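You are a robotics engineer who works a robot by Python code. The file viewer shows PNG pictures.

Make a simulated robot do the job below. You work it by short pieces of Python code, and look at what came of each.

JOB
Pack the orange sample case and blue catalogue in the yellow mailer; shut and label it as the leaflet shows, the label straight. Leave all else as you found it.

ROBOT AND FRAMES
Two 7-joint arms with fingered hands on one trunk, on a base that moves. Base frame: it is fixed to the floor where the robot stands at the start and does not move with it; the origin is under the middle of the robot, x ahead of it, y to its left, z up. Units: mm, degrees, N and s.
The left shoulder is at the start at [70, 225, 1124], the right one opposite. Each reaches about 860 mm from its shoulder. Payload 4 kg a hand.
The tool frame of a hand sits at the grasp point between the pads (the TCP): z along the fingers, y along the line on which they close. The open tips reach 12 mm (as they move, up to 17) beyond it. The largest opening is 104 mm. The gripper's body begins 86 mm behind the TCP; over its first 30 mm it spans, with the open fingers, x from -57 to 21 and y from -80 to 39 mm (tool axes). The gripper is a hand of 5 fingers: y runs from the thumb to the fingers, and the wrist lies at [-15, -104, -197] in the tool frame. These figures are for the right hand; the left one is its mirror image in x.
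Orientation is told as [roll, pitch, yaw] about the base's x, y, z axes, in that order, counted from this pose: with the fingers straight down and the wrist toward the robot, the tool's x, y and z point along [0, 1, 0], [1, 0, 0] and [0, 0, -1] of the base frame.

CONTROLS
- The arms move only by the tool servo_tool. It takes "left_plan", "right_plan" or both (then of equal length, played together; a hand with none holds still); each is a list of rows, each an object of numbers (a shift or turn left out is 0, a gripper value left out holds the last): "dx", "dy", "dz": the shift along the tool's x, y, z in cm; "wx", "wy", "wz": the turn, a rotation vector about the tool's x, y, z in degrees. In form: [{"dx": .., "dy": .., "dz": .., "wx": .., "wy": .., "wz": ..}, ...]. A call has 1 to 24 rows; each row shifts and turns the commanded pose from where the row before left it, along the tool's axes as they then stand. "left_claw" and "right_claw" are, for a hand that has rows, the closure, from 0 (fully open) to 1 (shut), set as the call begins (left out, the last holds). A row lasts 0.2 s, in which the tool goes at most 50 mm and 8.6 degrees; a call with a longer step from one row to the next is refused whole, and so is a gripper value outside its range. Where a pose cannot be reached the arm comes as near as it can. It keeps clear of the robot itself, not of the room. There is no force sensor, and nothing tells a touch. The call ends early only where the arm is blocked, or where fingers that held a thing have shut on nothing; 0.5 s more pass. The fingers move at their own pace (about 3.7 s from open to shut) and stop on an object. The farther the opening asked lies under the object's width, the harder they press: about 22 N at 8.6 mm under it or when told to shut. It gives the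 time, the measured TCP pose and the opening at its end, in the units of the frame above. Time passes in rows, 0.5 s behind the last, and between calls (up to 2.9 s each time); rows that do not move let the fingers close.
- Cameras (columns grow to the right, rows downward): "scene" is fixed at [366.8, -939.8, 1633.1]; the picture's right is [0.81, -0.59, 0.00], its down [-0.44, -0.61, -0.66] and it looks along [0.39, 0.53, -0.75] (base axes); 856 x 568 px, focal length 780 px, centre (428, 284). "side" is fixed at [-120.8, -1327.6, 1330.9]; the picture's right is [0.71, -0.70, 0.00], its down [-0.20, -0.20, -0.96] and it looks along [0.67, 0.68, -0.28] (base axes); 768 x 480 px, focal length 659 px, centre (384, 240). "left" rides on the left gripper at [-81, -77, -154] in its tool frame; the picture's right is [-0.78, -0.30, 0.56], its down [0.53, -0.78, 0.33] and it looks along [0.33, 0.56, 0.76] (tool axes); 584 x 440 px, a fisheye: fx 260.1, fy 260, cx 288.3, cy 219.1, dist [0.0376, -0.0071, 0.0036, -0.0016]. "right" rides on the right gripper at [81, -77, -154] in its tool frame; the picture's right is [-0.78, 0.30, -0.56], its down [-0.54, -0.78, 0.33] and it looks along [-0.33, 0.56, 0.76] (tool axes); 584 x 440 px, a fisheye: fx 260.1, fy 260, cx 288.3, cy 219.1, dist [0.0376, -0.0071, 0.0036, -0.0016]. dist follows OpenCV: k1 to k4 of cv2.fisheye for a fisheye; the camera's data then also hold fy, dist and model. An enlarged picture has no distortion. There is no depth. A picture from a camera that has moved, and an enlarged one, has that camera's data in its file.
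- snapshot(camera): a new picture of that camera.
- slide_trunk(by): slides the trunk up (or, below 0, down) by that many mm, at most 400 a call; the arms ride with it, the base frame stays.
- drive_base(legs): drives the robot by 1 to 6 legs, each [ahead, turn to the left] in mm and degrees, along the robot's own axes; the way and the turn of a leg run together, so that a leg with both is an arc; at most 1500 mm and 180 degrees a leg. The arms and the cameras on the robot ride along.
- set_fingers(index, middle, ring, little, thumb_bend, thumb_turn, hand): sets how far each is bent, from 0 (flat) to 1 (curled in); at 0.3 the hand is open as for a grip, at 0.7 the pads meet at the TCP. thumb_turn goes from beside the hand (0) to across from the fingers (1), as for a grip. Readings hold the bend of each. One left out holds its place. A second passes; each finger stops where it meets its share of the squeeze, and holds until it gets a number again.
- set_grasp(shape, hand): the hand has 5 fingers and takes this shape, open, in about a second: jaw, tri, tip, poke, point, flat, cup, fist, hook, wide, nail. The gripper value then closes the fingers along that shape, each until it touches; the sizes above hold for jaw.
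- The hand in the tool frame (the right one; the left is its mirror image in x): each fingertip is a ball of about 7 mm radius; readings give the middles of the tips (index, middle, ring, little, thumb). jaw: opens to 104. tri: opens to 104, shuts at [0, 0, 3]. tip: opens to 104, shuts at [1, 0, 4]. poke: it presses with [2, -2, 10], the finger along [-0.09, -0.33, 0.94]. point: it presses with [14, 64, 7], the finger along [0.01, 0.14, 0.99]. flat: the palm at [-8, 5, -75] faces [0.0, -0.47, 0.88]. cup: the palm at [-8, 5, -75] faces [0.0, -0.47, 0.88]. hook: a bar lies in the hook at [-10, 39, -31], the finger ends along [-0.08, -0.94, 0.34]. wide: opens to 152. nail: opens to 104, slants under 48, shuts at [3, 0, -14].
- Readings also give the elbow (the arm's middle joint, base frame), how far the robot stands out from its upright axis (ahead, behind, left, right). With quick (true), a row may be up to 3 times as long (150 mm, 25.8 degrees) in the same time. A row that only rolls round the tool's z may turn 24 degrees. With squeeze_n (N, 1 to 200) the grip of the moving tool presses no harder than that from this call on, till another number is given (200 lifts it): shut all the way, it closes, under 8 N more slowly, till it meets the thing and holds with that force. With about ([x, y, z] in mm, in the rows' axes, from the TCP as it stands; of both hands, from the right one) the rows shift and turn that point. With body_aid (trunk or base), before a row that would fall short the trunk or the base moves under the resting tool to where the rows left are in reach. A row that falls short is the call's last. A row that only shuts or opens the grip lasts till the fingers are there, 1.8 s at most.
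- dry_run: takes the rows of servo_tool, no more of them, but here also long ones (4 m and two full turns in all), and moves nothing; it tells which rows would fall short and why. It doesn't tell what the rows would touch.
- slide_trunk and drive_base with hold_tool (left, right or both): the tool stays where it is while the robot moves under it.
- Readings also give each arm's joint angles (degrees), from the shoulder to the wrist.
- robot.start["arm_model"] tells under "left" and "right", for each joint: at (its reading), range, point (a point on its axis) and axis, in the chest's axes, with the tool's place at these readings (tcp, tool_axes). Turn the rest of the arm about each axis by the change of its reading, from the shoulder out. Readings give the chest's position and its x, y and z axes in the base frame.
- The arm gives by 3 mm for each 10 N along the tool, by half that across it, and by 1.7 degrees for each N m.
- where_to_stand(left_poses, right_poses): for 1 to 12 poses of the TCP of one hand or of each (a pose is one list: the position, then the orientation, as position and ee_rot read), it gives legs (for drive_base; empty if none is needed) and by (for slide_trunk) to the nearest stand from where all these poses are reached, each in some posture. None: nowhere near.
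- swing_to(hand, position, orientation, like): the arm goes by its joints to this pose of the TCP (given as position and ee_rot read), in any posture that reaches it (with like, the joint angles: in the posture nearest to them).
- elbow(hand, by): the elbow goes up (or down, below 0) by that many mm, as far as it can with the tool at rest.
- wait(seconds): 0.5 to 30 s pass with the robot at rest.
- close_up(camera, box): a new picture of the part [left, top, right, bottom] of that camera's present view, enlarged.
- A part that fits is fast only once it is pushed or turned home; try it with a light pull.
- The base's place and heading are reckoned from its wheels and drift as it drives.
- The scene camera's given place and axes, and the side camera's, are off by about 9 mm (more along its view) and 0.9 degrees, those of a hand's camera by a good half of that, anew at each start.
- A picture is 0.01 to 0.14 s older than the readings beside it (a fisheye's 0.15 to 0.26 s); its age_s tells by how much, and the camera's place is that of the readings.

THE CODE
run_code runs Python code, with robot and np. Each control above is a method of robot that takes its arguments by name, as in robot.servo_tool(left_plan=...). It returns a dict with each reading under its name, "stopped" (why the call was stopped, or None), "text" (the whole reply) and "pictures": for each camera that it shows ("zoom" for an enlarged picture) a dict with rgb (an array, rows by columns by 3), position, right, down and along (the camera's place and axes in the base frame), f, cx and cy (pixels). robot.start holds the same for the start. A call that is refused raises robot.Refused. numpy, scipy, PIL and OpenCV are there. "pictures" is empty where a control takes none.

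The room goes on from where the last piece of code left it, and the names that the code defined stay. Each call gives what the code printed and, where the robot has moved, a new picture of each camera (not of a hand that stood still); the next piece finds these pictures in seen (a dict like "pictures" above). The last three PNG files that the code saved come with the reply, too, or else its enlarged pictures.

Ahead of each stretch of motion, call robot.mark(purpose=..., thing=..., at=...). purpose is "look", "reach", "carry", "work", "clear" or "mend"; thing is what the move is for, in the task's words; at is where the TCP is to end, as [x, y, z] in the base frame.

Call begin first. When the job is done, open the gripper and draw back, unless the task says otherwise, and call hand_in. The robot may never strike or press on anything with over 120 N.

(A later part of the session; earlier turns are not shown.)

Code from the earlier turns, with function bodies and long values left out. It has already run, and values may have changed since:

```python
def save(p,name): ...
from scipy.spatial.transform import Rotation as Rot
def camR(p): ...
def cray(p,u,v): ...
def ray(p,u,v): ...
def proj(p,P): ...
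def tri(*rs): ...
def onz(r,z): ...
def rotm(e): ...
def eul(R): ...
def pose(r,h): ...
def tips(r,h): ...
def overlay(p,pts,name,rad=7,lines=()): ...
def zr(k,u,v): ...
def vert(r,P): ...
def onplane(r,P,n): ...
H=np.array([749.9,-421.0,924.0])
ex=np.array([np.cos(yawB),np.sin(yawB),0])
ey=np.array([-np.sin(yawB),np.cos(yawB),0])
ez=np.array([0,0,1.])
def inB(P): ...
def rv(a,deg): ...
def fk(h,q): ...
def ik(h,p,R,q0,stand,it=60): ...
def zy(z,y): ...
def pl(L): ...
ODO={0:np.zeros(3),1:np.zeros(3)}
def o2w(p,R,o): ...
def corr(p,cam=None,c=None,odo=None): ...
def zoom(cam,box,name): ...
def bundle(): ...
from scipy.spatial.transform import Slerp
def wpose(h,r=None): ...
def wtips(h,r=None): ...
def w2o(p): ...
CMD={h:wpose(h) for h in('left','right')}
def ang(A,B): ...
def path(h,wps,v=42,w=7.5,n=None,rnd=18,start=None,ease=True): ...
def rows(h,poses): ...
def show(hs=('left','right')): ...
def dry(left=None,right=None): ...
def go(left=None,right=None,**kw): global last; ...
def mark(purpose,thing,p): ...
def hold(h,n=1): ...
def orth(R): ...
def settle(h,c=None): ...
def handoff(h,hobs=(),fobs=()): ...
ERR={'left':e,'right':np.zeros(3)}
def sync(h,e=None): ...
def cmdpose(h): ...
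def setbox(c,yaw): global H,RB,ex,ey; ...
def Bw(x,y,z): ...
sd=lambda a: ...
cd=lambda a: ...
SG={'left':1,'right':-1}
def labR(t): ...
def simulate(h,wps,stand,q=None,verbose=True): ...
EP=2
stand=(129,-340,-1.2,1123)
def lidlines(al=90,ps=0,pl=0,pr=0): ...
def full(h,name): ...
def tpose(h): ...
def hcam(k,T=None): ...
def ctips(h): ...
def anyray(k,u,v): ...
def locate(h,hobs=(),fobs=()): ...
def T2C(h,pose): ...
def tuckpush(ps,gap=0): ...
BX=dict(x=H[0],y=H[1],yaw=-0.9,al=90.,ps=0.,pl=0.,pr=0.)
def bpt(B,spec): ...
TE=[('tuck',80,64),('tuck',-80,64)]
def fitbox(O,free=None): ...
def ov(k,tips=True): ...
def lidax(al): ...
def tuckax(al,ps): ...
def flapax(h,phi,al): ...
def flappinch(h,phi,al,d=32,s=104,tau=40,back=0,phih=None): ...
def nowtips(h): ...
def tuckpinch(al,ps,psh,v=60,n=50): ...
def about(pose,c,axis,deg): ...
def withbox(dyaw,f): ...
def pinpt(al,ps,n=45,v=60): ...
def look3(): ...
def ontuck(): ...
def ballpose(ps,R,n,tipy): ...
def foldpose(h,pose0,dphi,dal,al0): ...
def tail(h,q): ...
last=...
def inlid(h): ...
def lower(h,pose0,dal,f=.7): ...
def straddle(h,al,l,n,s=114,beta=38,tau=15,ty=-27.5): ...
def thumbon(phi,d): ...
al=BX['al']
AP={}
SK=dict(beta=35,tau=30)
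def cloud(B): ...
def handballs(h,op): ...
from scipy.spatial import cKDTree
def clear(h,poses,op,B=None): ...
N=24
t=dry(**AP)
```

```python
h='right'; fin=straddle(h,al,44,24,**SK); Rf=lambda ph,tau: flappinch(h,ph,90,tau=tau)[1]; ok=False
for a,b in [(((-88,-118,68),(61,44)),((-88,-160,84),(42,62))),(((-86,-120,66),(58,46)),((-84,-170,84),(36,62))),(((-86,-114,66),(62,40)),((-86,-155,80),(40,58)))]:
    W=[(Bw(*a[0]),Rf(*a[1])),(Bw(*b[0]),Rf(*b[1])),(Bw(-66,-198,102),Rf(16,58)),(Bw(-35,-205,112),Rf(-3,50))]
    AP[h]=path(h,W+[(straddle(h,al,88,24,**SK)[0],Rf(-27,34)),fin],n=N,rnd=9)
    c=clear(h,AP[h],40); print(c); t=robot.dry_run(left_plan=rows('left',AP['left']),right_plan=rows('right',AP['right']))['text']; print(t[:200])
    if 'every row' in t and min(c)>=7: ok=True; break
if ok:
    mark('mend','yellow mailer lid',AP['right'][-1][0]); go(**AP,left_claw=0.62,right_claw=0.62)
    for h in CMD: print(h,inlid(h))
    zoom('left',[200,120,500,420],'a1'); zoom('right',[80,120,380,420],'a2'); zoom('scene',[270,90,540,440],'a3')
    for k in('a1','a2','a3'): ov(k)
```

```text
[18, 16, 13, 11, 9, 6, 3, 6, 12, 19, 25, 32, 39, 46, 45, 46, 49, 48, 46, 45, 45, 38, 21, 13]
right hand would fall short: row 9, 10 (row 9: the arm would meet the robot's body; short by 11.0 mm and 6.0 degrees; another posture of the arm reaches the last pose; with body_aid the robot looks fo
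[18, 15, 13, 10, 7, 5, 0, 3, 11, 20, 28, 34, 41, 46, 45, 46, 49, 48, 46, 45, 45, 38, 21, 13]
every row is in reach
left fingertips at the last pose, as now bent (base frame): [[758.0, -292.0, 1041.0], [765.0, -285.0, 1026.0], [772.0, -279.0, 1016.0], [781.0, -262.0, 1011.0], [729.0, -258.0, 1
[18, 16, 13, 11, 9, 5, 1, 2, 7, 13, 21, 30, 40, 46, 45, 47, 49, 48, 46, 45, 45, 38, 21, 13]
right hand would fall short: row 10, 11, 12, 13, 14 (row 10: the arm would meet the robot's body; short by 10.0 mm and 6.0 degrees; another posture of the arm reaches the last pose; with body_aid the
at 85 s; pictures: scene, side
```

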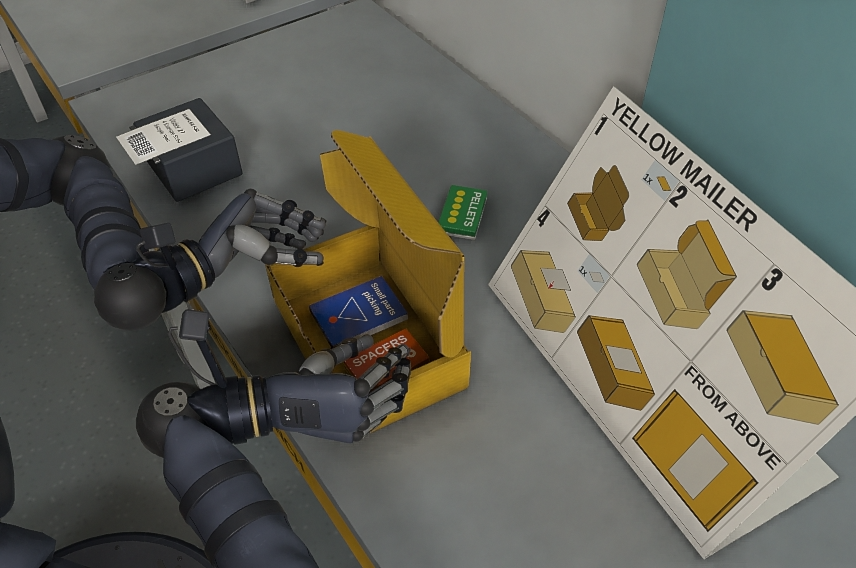

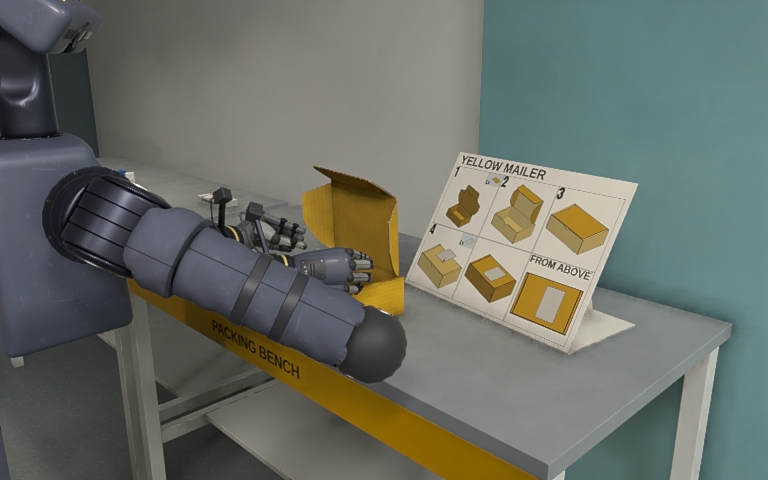

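```python
h='right'; ok=False
for a,b in [(((-92,-118,66),(58,48)),((-98,-170,84),(36,64))),(((-92,-120,66),(56,50)),((-98,-175,84),(32,64))),(((-92,-122,64),(54,50)),((-96,-180,84),(28,62)))]:
    W=[(Bw(*a[0]),Rf(*a[1])),(Bw(*b[0]),Rf(*b[1])),(Bw(-66,-198,102),Rf(14,58)),(Bw(-35,-205,112),Rf(-3,50))]
    AP[h]=path(h,W+[(straddle(h,al,88,24,**SK)[0],Rf(-27,34)),fin],n=N,rnd=9)
    c=clear(h,AP[h],40); print(c); t=robot.dry_run(left_plan=rows('left',AP['left']),right_plan=rows('right',AP['right']))['text']; print(t[:200])
    if 'every row' in t and min(c)>=7: ok=True; break
if ok:
    mark('mend','yellow mailer lid',AP['right'][-1][0]); go(**AP,left_claw=0.62,right_claw=0.62)
    for h in CMD: print(h,inlid(h))
    zoom('left',[200,120,500,420],'a1'); zoom('right',[80,120,380,420],'a2'); zoom('scene',[270,90,540,440],'a3')
    for k in('a1','a2','a3'): ov(k)
```

```text
[18, 17, 15, 14, 12, 11, 8, 9, 15, 23, 29, 32, 37, 44, 46, 46, 49, 48, 46, 45, 45, 38, 21, 13]
every row is in reach
left fingertips at the last pose, as now bent (base frame): [[758.0, -292.0, 1041.0], [765.0, -285.0, 1026.0], [772.0, -279.0, 1016.0], [781.0, -262.0, 1011.0], [729.0, -258.0, 1
t 90.3 chest [144.8, -330.6, 1123.2]
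left at [ 742.3 -296.1 1038.9] [-58.9  -1.4 -42.6] err [-0.1 -1.  -0. ] 0.2 open 38.8 q [ 69.  22. -40.  58. 110. -82.   6.] elbow [518.1, 0.1, 1026.7]
   tips [[757.8, -319.6, 1043.2], [764.0, -313.0, 1028.1], [771.9, -305.3, 1015.6], [785.6, -292.4, 1009.5], [719.5, -279.5, 1036.7]] [0.55, 0.55, 0.55, 0.55, 0.55, 1.0]
right at [ 702.5 -565.1 1036.9] [58.9 -1.5 27.6] err [-1.4  1.8 -0.6] 0.2 open 39.3 q [ 67.  52. -51.  73. 129. -73.   4.] elbow [409.8, -809.4, 1051.6]
   tips [[723.2, -546.3, 1041.3], [728.2, -554.1, 1026.8], [733.7, -565.3, 1012.4], [744.0, -579.3, 1006.8], [676.2, -575.7, 1034.7]] [0.55, 0.55, 0.55, 0.55, 0.55, 1.0]
left [[  9.2 -18.6 119.3]
 [ 16.4 -23.5 104. ]
 [ 25.1 -29.9  91.3]
 [ 39.7 -41.6  84.8]
 [ 43.8  24.7 114. ]]
right [[  9.  -18.3 119.4]
 [ 16.2 -23.9 104.8]
 [ 26.6 -30.4  90.2]
 [ 39.2 -42.3  84.4]
 [ 44.3  24.7 114. ]]
at 90 s; pictures: scene, right, left, side, a1.png, a2.png, a3.png
```

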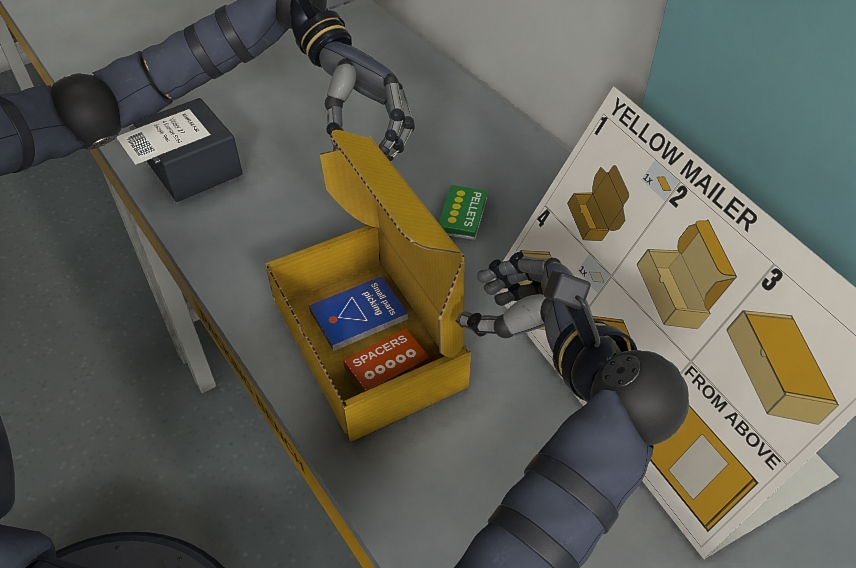

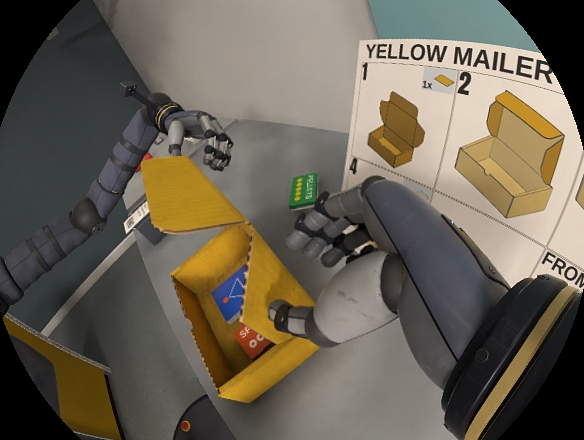

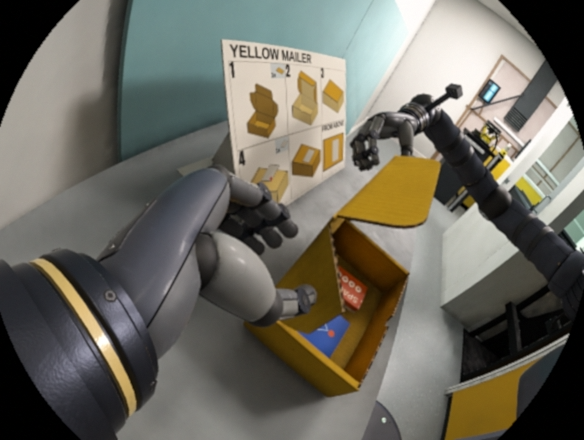

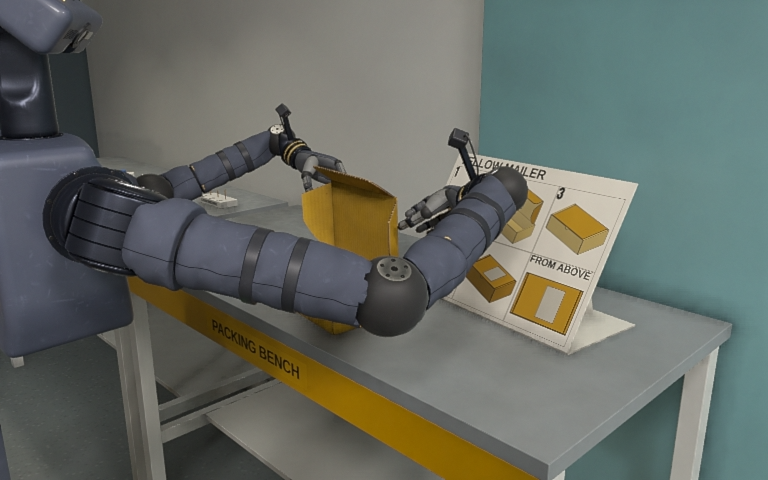

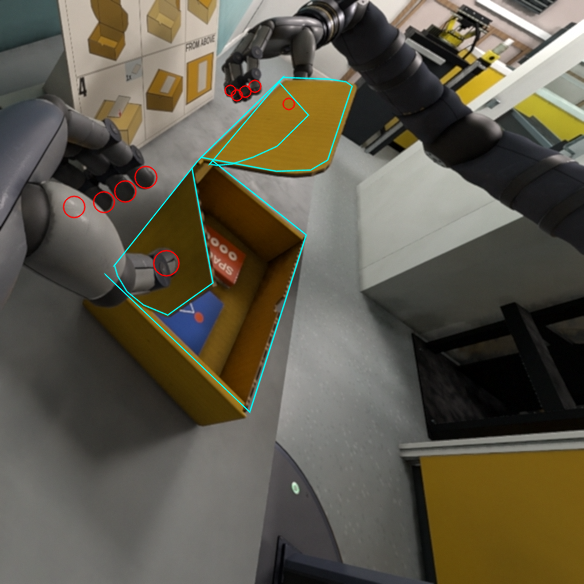

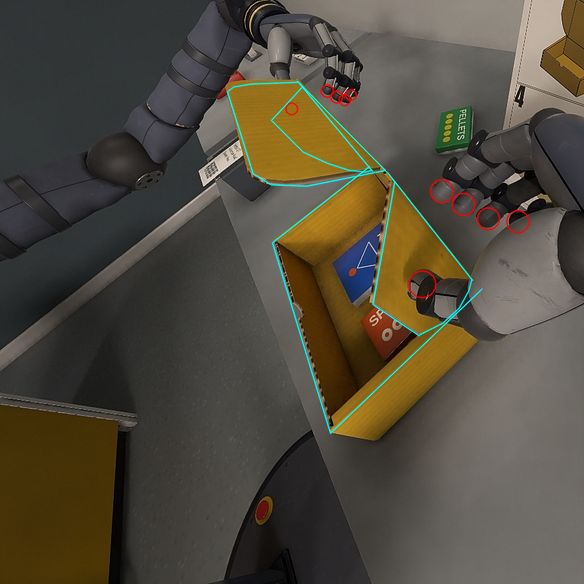

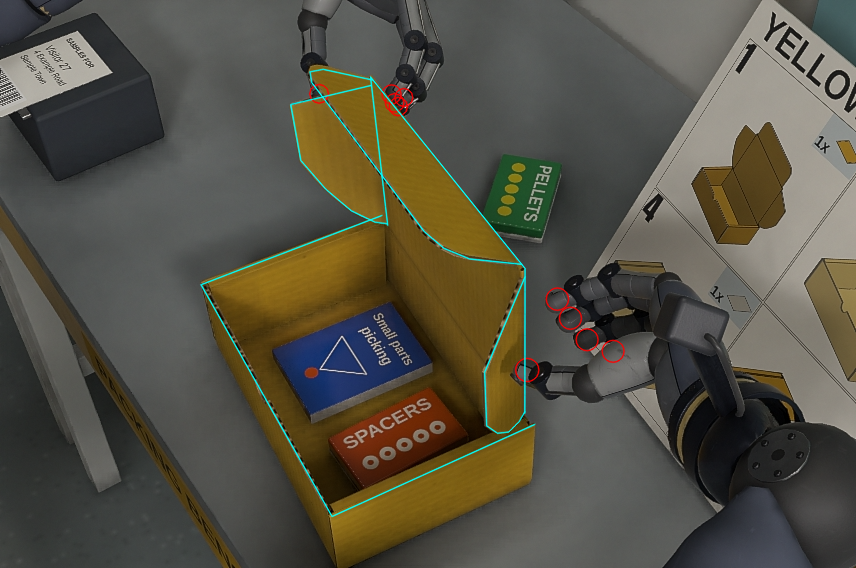

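```python
PP={h:[straddle(h,al,38,26,**SK)]+[straddle(h,al,*thumbon(ph,d),**SK) for ph,d in((57,39),(72,37),(86,35.5),(96,34.5))]+[straddle(h,a,*thumbon(97,34.5),**SK) for a in(87,83,78,73,68,66)] for h in CMD}
mark('work','yellow mailer lid',PP['right'][-1][0]); go(**PP)
BX.update(al=66,pl=95,pr=95)
for h in CMD: print(h,inlid(h))
zoom('left',[200,140,460,400],'a1'); zoom('right',[120,140,380,400],'a2'); zoom('scene',[240,130,510,450],'a3')
for k in('a1','a2','a3'): ov(k)
```

```text
t 92.9 chest [145.1, -330.5, 1123.8]
left at [ 684.4 -327.  1026.3] [-45.5 -19.1 -45.1] err [0.2 1.  1.8] 0.4 open 39.4 q [ 56.  30. -37.  88. 103. -65.   2.] elbow [473.0, 43.4, 973.0]
   tips [[696.9, -350.1, 1037.1], [708.4, -344.2, 1025.1], [720.5, -337.0, 1016.2], [735.6, -324.3, 1015.1], [664.8, -311.7, 1015.8]] [0.55, 0.55, 0.55, 0.55, 0.55, 1.0]
right at [ 656.7 -520.4 1021.7] [ 45.5 -19.5  29.7] err [ 0.4 -0.4 -1.3] 0.3 open 41.2 q [ 56.  62. -47. 100. 126. -50.  -6.] elbow [356.1, -841.6, 1041.3]
   tips [[675.6, -501.8, 1032.9], [684.5, -509.9, 1021.5], [694.8, -521.8, 1010.7], [706.2, -536.0, 1010.1], [632.7, -530.9, 1010.6]] [0.54, 0.55, 0.55, 0.55, 0.54, 1.0]
left [[-31.1  -7.4 119.3]
 [-23.8 -12.2 104. ]
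 [-15.2 -18.7  91.3]
 [ -0.6 -30.4  84.8]
 [  2.6  35.  114.4]]
right [[-30.9  -8.1 119.2]
 [-24.1 -12.6 104.8]
 [-13.7 -19.2  90.2]
 [ -1.1 -31.1  84.4]
 [  3.8  36.1 114.4]]
at 93 s; pictures: scene, right, left, side, a1.png, a2.png, a3.png
```

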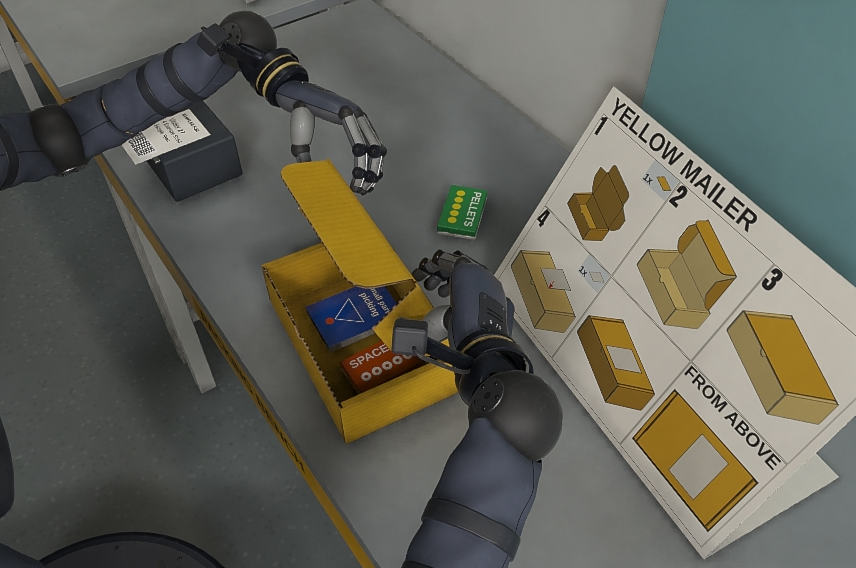

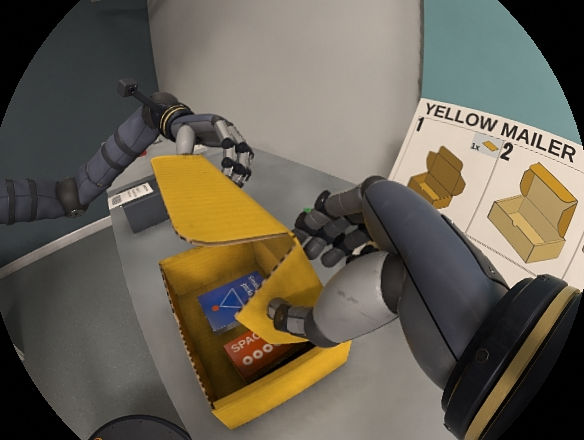

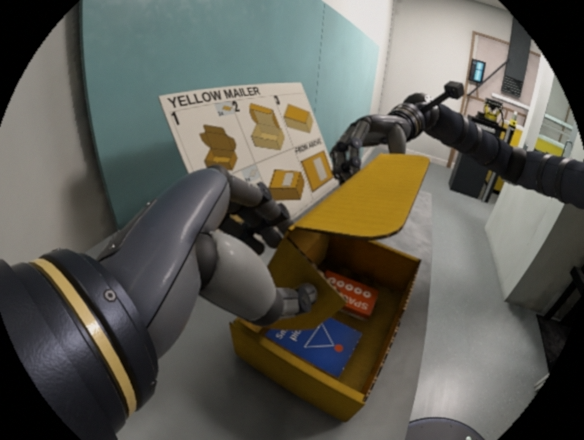

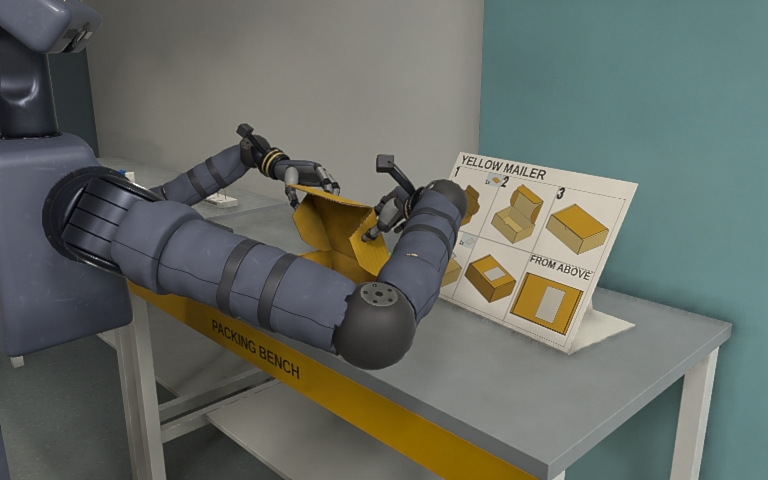

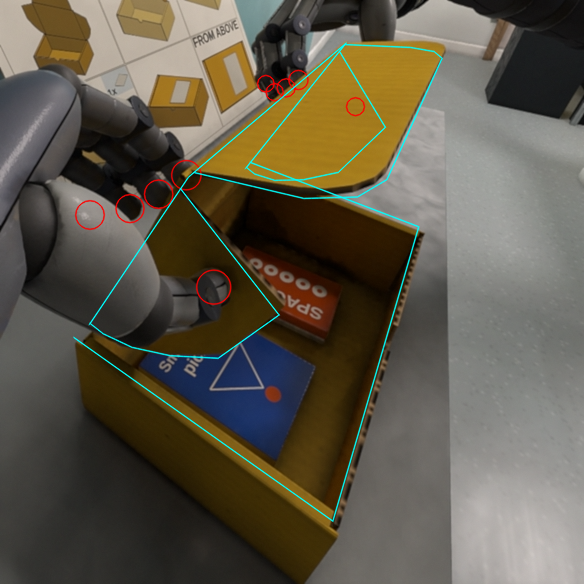

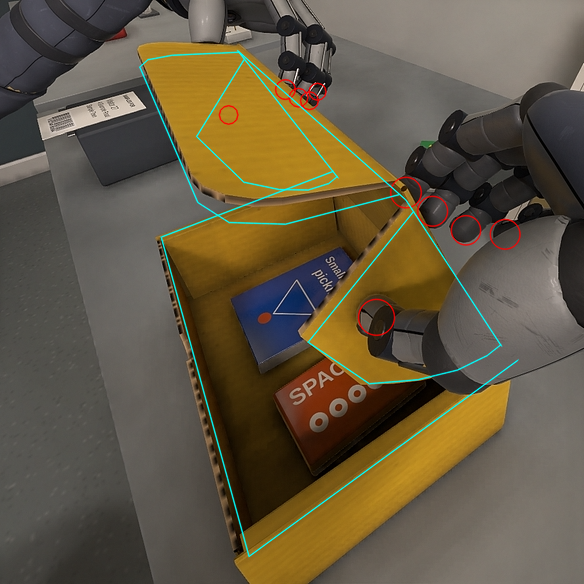

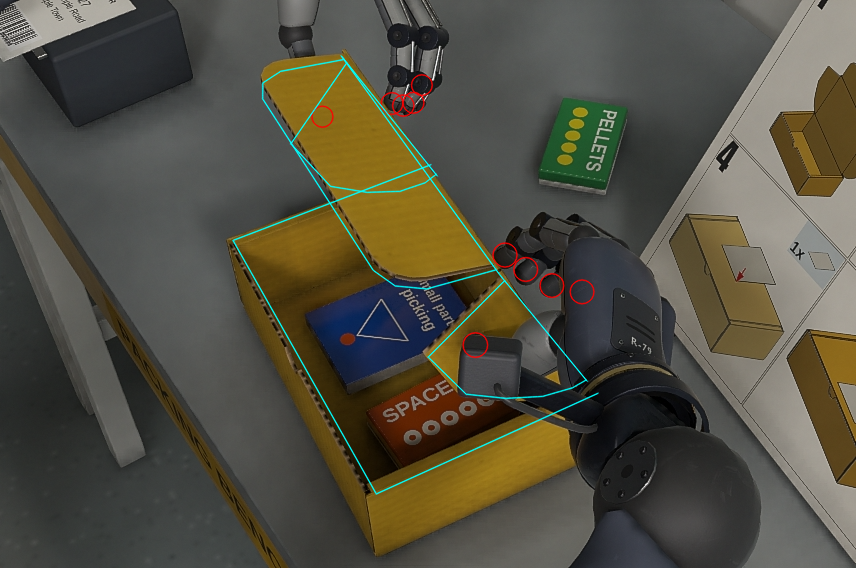

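```python
fitbox([('TL','a3',345,50),('TR','a3',496,267),('FL','a3',226,237),('FR','a3',369,496),('FRb','a3',376,555),('RC','a3',424,354),(TE,'a3',320,175),('LC','a1',281,312),('RC','a2',301,332)])
def armpts(h):
    P=fk(h,last[h+'_joint angles'])[2]; A=np.array(last['chest axes']); W=P@A+np.array(last['chest position']); W=np.array([o2w(p,np.eye(3),ODO[EP])[0] for p in W]); return W[1],W[3],W[5]
LAB=np.array([[x,y,926] for x in np.linspace(541,682,15) for y in np.linspace(-38,80,13) if x>565 or -15<y<65])
TAB=np.array([[x+(y+340)*.024,y,851] for x in np.linspace(518,700,19) for y in np.linspace(-980,310,130)])
def armclear(h):
    s,e,w=armpts(h); A=np.vstack([np.linspace(s,e,15),np.linspace(e,w,15)])
    print(h,'elbow',e.round(),'wrist',w.round(),'axis to printer/table/box',[int(cKDTree(O).query(A)[0].min()) for O in(LAB,TAB,cloud(BX))])
armclear('left')
mark('work','yellow mailer lid',straddle('right',46,*thumbon(97,34.5),**SK)[0])
last=robot.elbow(hand='left',by=90); armclear('left'); print(cmdpose('left')[0]-CMD['left'][0]); CMD['left']=cmdpose('left')
PP={h:[T2C(h,about((CMD[h][0]+ERR[h],CMD[h][1]),H,ey,a)) for a in(-2,-7,-13,-18,-20)] for h in CMD}
go(**PP); BX['al']-=20; armclear('left')
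zoom('left',[200,140,460,400],'a1'); zoom('right',[120,140,380,400],'a2'); zoom('scene',[240,150,510,450],'a3')
for k in('a1','a2','a3'): ov(k)
```

```text
{'x': 725.7, 'y': -426.6, 'yaw': -8.0, 'al': 68.3, 'ps': 54.1, 'pl': 95.4, 'pr': 94.0} [1.4 1.2 1.7 2.1 0.3 1.2 0.  1.1 1.1]
left elbow [460.  32. 974.] wrist [ 692. -121. 1111.] axis to printer/table/box [82, 139, 198]
left elbow [ 462.   82. 1061.] wrist [ 692. -121. 1111.] axis to printer/table/box [148, 219, 198]
[ 0.7  0.6 -0.1]
t 95.7 chest [144.7, -330.6, 1123.5]
left at [ 654.  -321.6 1000. ] [-31.5 -34.7 -51.7] err [ 0.   1.5 -0.1] 0.2 open 38.8 q [ 64.  48. -64. 102. 126. -34. -26.] elbow [437.4, 120.8, 1027.7]
   tips [[661.9, -343.9, 1015.7], [676.8, -338.7, 1008.0], [691.3, -331.9, 1003.2], [706.0, -319.2, 1006.5], [639.5, -306.5, 982.6]] [0.55, 0.55, 0.55, 0.55, 0.56, 1.0]
right at [ 624.2 -516.8  999.4] [ 30.9 -34.3  36.4] err [-1.  -1.2  0.4] 0.4 open 38.5 q [ 40.  69. -40. 113. 128. -35. -27.] elbow [298.8, -864.1, 1035.1]
   tips [[638.4, -497.5, 1015.3], [649.9, -506.6, 1006.3], [659.5, -519.4, 1000.1], [671.8, -535.9, 1003.2], [606.3, -527.7, 981.7]] [0.53, 0.56, 0.59, 0.59, 0.56, 1.0]
left elbow [ 424.  114. 1030.] wrist [ 634. -111. 1074.] axis to printer/table/box [126, 196, 200]
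at 96 s; pictures: scene, right, left, side, a1.png, a2.png, a3.png
```

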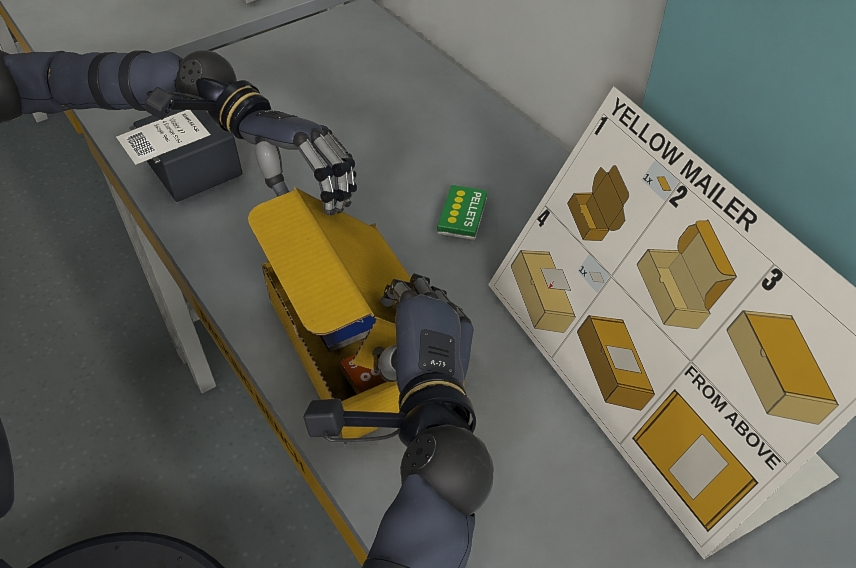

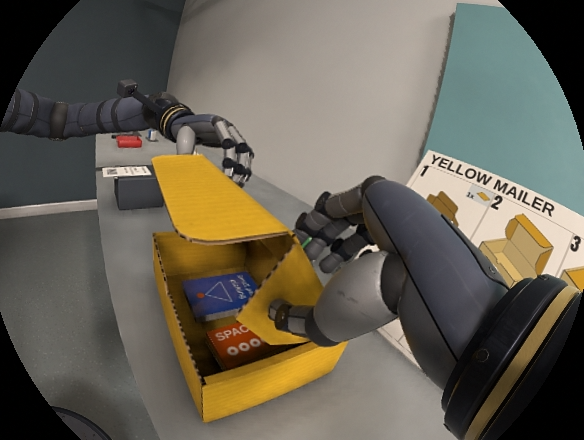

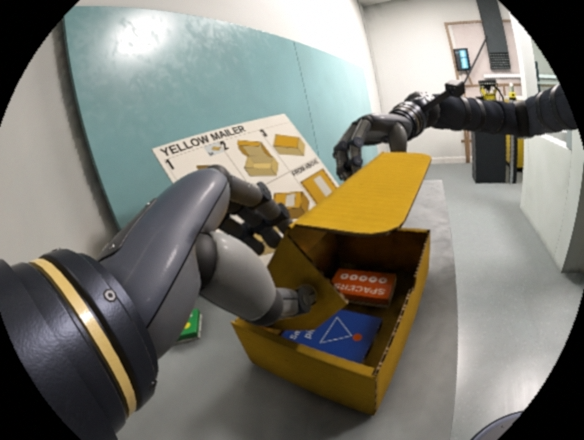

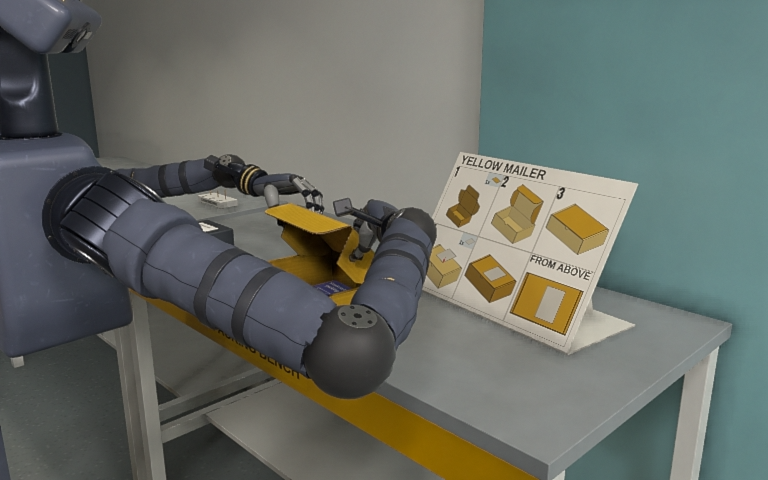

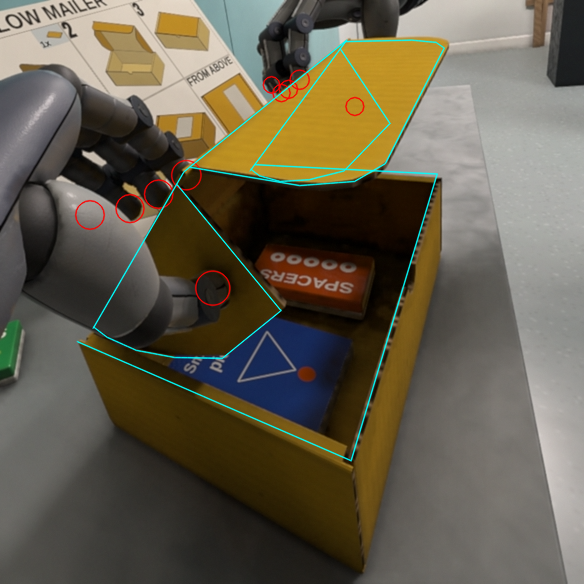

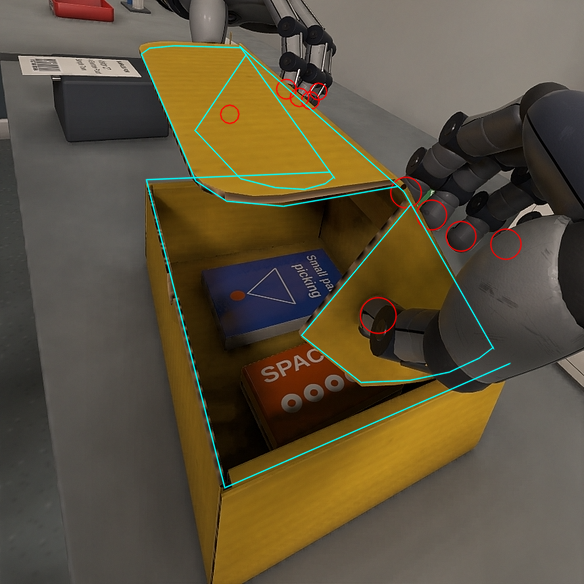

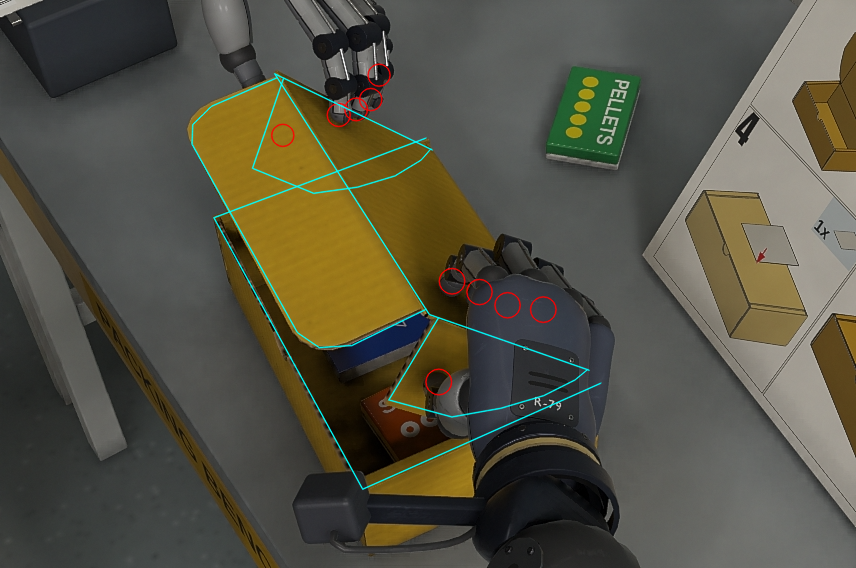

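```python
PP={}
for h in CMD:
    P=[T2C(h,about((CMD[h][0]+ERR[h],CMD[h][1]),H,ey,a)) for a in(-2,-7,-12,-15.5,-16.5)]
    PP[h]=P+[(P[-1][0]+SG[h]*k*ey,P[-1][1]) for k in(4,8)]
mark('work','yellow mailer lid',PP['right'][-1][0]); go(**PP); BX['al']-=16.5; BX.update(pl=88.5,pr=88.5); armclear('left'); armclear('right')
zoom('left',[200,140,460,400],'a1'); zoom('right',[120,140,380,400],'a2'); zoom('scene',[220,170,490,450],'a3')
for k in('a1','a2','a3'): ov(k)
```

```text
t 97.5 chest [144.9, -330.7, 1123.6]
left at [ 637.3 -312.1  972.8] [-15.1 -45.8 -62.1] err [ 0.3  0.5 -0.1] 0.2 open 35.3 q [ 49.  50. -55. 109. 126. -28. -48.] elbow [400.4, 134.5, 985.8]
   tips [[641.3, -334.0, 990.2], [656.9, -328.6, 987.6], [672.2, -321.9, 986.9], [685.3, -308.9, 993.7], [628.6, -298.6, 950.8]] [0.54, 0.55, 0.55, 0.55, 0.57, 1.0]
right at [ 605.1 -520.3  972.7] [ 14.7 -45.1  47. ] err [-0.8  0.6  0.6] 0.3 open 37.9 q [ 20.  70. -27. 118. 137. -27. -56.] elbow [261.9, -863.7, 1013.0]
   tips [[614.3, -500.3, 991.3], [628.7, -509.7, 986.9], [641.6, -520.6, 985.1], [652.3, -535.7, 994.1], [592.6, -532.7, 950.8]] [0.54, 0.55, 0.55, 0.55, 0.56, 1.0]
left elbow [386. 125. 987.] wrist [ 598.  -99. 1028.] axis to printer/table/box [89, 159, 206]
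right elbow [ 245. -873. 1016.] wrist [ 512. -714. 1030.] axis to printer/table/box [677, 179, 214]
at 97 s; pictures: scene, right, left, side, a1.png, a2.png, a3.png
```

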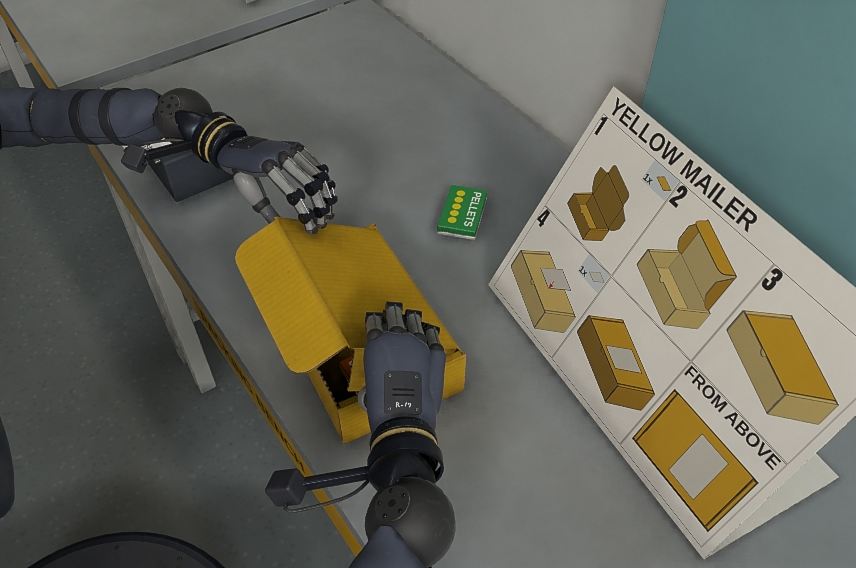

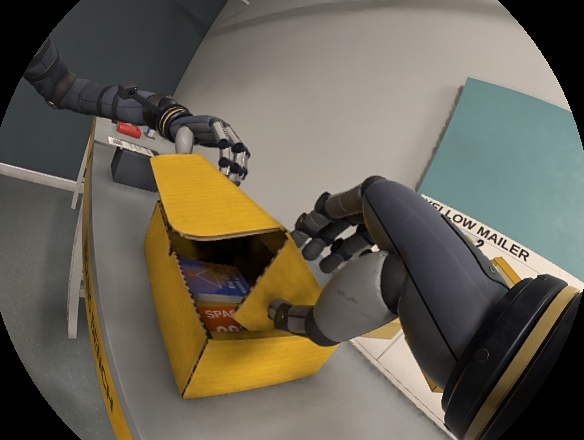

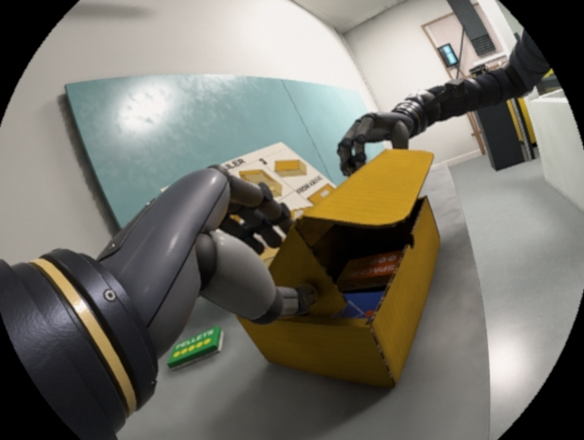

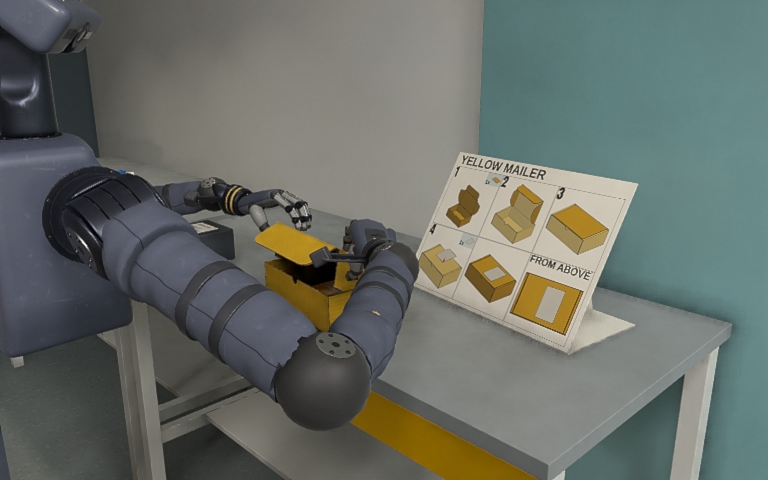

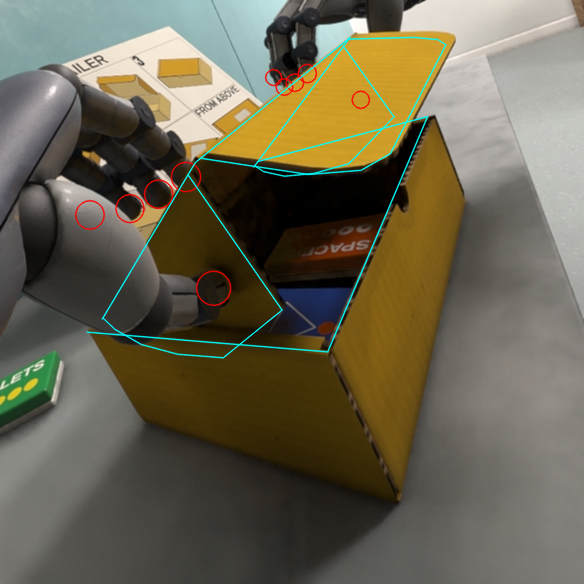

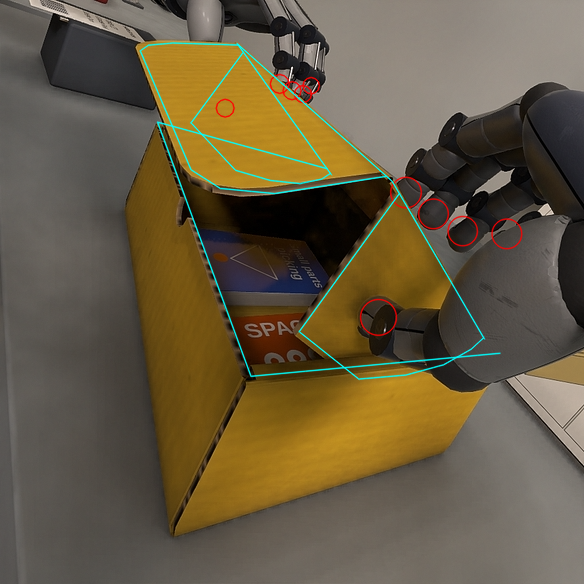

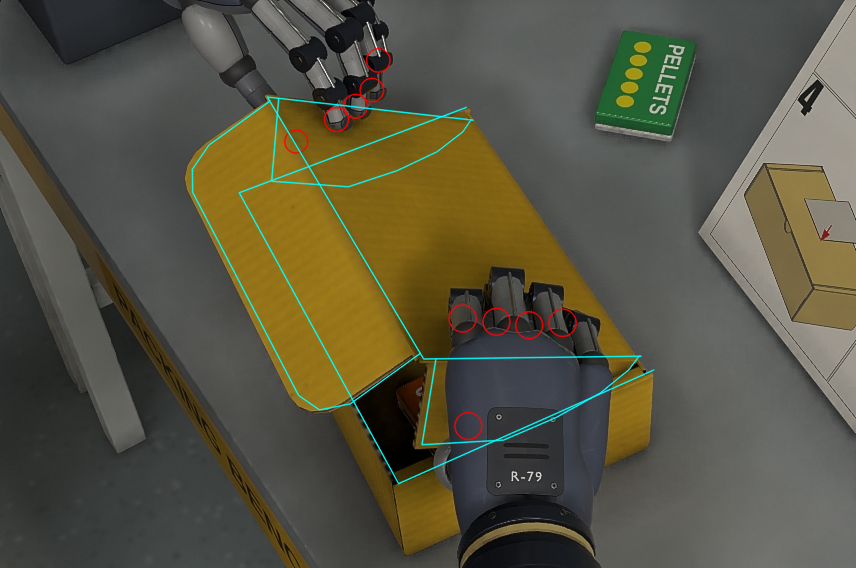

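```python
fitbox([('TL','a3',267,96),('TR','a3',420,353),('FR','a3',400,485),('FRb','a3',406,555),('BR','a3',654,371),('BRb','a3',649,444),('RC','a3',418,445),(TE,'a3',240,300)],free=['x','y','yaw','al','ps'])
D=105
def Apose(al,v=-18,lift=0,gap=10.5,roll=0):
    u,n=lidax(al); F=Bw(gap,v,-14); T0=H+v*ey-(8.5+lift)*n; w=T0-F; b=w@u; s=-b+np.sqrt(b*b-(w@w-D*D)); T=T0+s*u
    y=(F-T)/D; z=np.cross(ey,y); R=zy(z,y)@rv([0,1,0],roll); return T2C('right',((F+T)/2-3.3*R[:,2],R))
al=BX['al']; fin=Apose(al,lift=1.5,gap=12); print(eul(fin[1]))
p,R=CMD['right']; sl=Slerp([0,1],Rot.from_matrix([R,fin[1]]))
PR=path('right',[(p-18*ey+28*ez+5*ex,sl(.04).as_matrix()),(Bw(-60,-120,135),sl(.45).as_matrix()),(fin[0]-45*fin[1][:,2]-15*ey,sl(.93).as_matrix()),fin],rnd=10)
print(len(PR),clear('right',PR,40),clear('right',PR,91))
dry(right=PR[1::2]+[PR[-1]]+[Apose(a) for a in(20,10,0)]); simulate('right',PR[2::3]+[Apose(a) for a in(al,20,10,0)],stand);
```

```text
{'x': 724.7, 'y': -426.9, 'yaw': -8.1, 'al': 32.2, 'ps': 40.3, 'pl': 88.5, 'pr': 88.5} [0.3 2.4 1.9 1.2 1.6 1.  1.  1.8]
[ 0.  40.7 -8.1]
16 [10, 23, 24, 28, 37, 48, 60, 60, 55, 52, 49, 46, 43, 31, 4, -5] [25, 38, 38, 37, 39, 45, 54, 53, 46, 44, 44, 43, 43, 36, 14, 2]
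every row is in reach
right fingertips at the last pose, as now bent (base frame): [[722.0, -429.0, 912.0], [718.0, -446.0, 913.0], [716.0, -463.0, 916.0], [719.0, -479.0, 928.0], [667.0, -428.0, 926.0]]
   right [ 617. -539. 1013.] e 0 [ 45.  77. -43. 119. 117. -30. -20.] elb [ 261. -886. 1071.] wr [ 519. -716. 1108.]
   right [ 639. -538. 1044.] e 0 [ 68.  66. -50. 115.  93. -58.  20.] elb [ 330. -865. 1080.] wr [ 550. -677. 1195.]
   right [ 666. -519. 1039.] e 0 [ 81.  50. -58. 103.  86. -81.  36.] elb [ 411. -815. 1098.] wr [ 608. -615. 1232.]
   right [ 699. -485. 1002.] e 0 [ 86.  34. -67.  83.  83. -94.  45.] elb [ 476. -739. 1113.] wr [ 689. -540. 1219.]
   right [ 701. -450.  955.] e 0 [  87.   20.  -74.   66.   84. -103.   51.] elb [ 508. -669. 1112.] wr [ 742. -474. 1174.]
   right [ 691. -444.  945.] e 0 [  86.   20.  -75.   68.   84. -103.   54.] elb [ 508. -668. 1106.] wr [ 736. -465. 1163.]
   right [ 685. -443.  937.] e 0 [ 85.  25. -75.  82.  77. -98.  61.] elb [ 498. -695. 1100.] wr [ 691. -459. 1160.]
   right [ 681. -442.  930.] e 0 [ 84.  28. -76.  92.  70. -95.  67.] elb [ 490. -711. 1095.] wr [ 654. -453. 1152.]
   right [ 679. -442.  923.] e 0 [ 83.  31. -78. 101.  62. -92.  73.] elb [ 483. -724. 1091.] wr [ 617. -448. 1138.]
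at 97 s; pictures: scene, side
```

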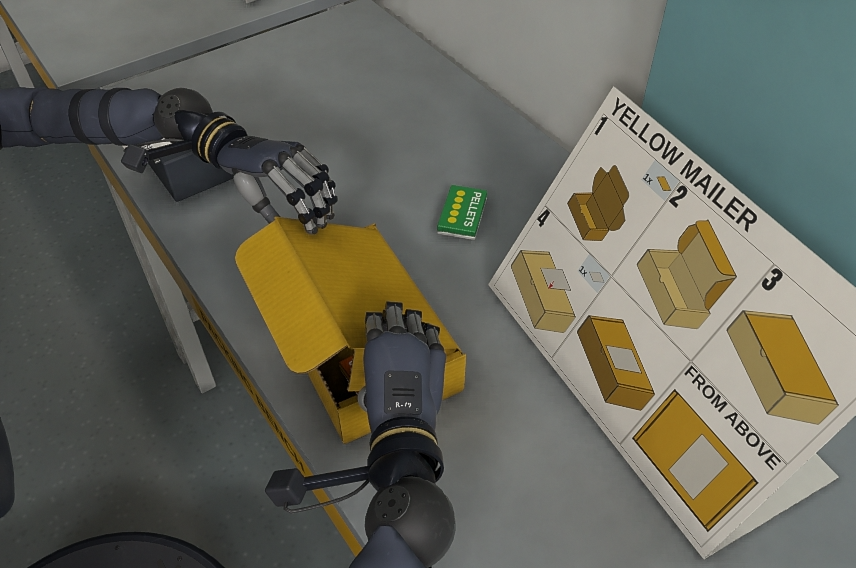

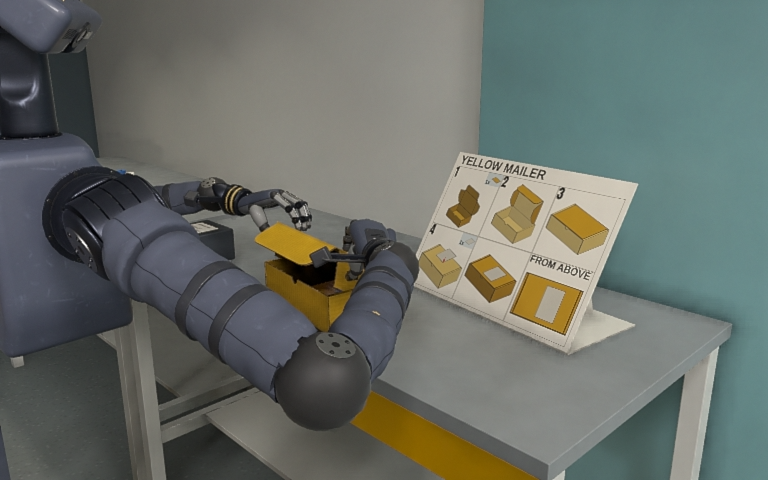

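```python
BX['ps']=54.5
mark('reach','yellow mailer lid',PR[-1][0]); go(right=PR,right_claw=0.125); print(inB(ctips('right')))
zoom('left',[220,120,460,360],'a1'); zoom('right',[130,130,400,400],'a2'); zoom('scene',[220,170,490,450],'a3')
for k in('a1','a2','a3'): ov(k)
```

```text
t 101.2 chest [146.7, -330.5, 1123.1]
right at [ 693.4 -442.2  942.4] [-0.4 40.7 -8.2] err [ 0.5  1.7 -2.4] 0.3 open 93.2 q [  86.   19.  -74.   67.   83. -104.   53.] elbow [528.5, -652.9, 1103.7]
   tips [[730.3, -441.6, 904.8], [730.2, -458.4, 904.7], [728.8, -476.4, 907.8], [737.3, -491.4, 921.6], [650.6, -436.1, 974.6]] [0.35, 0.35, 0.35, 0.36, 0.33, 0.98]
[[ 11.1 -12.4 -14.5]
 [ 13.3 -29.  -14.6]
 [ 14.4 -47.  -11.5]
 [ 24.8 -60.7   2.3]
 [-69.2 -17.9  54.6]]
at 101 s; pictures: scene, right, left, side, a1.png, a2.png, a3.png
```

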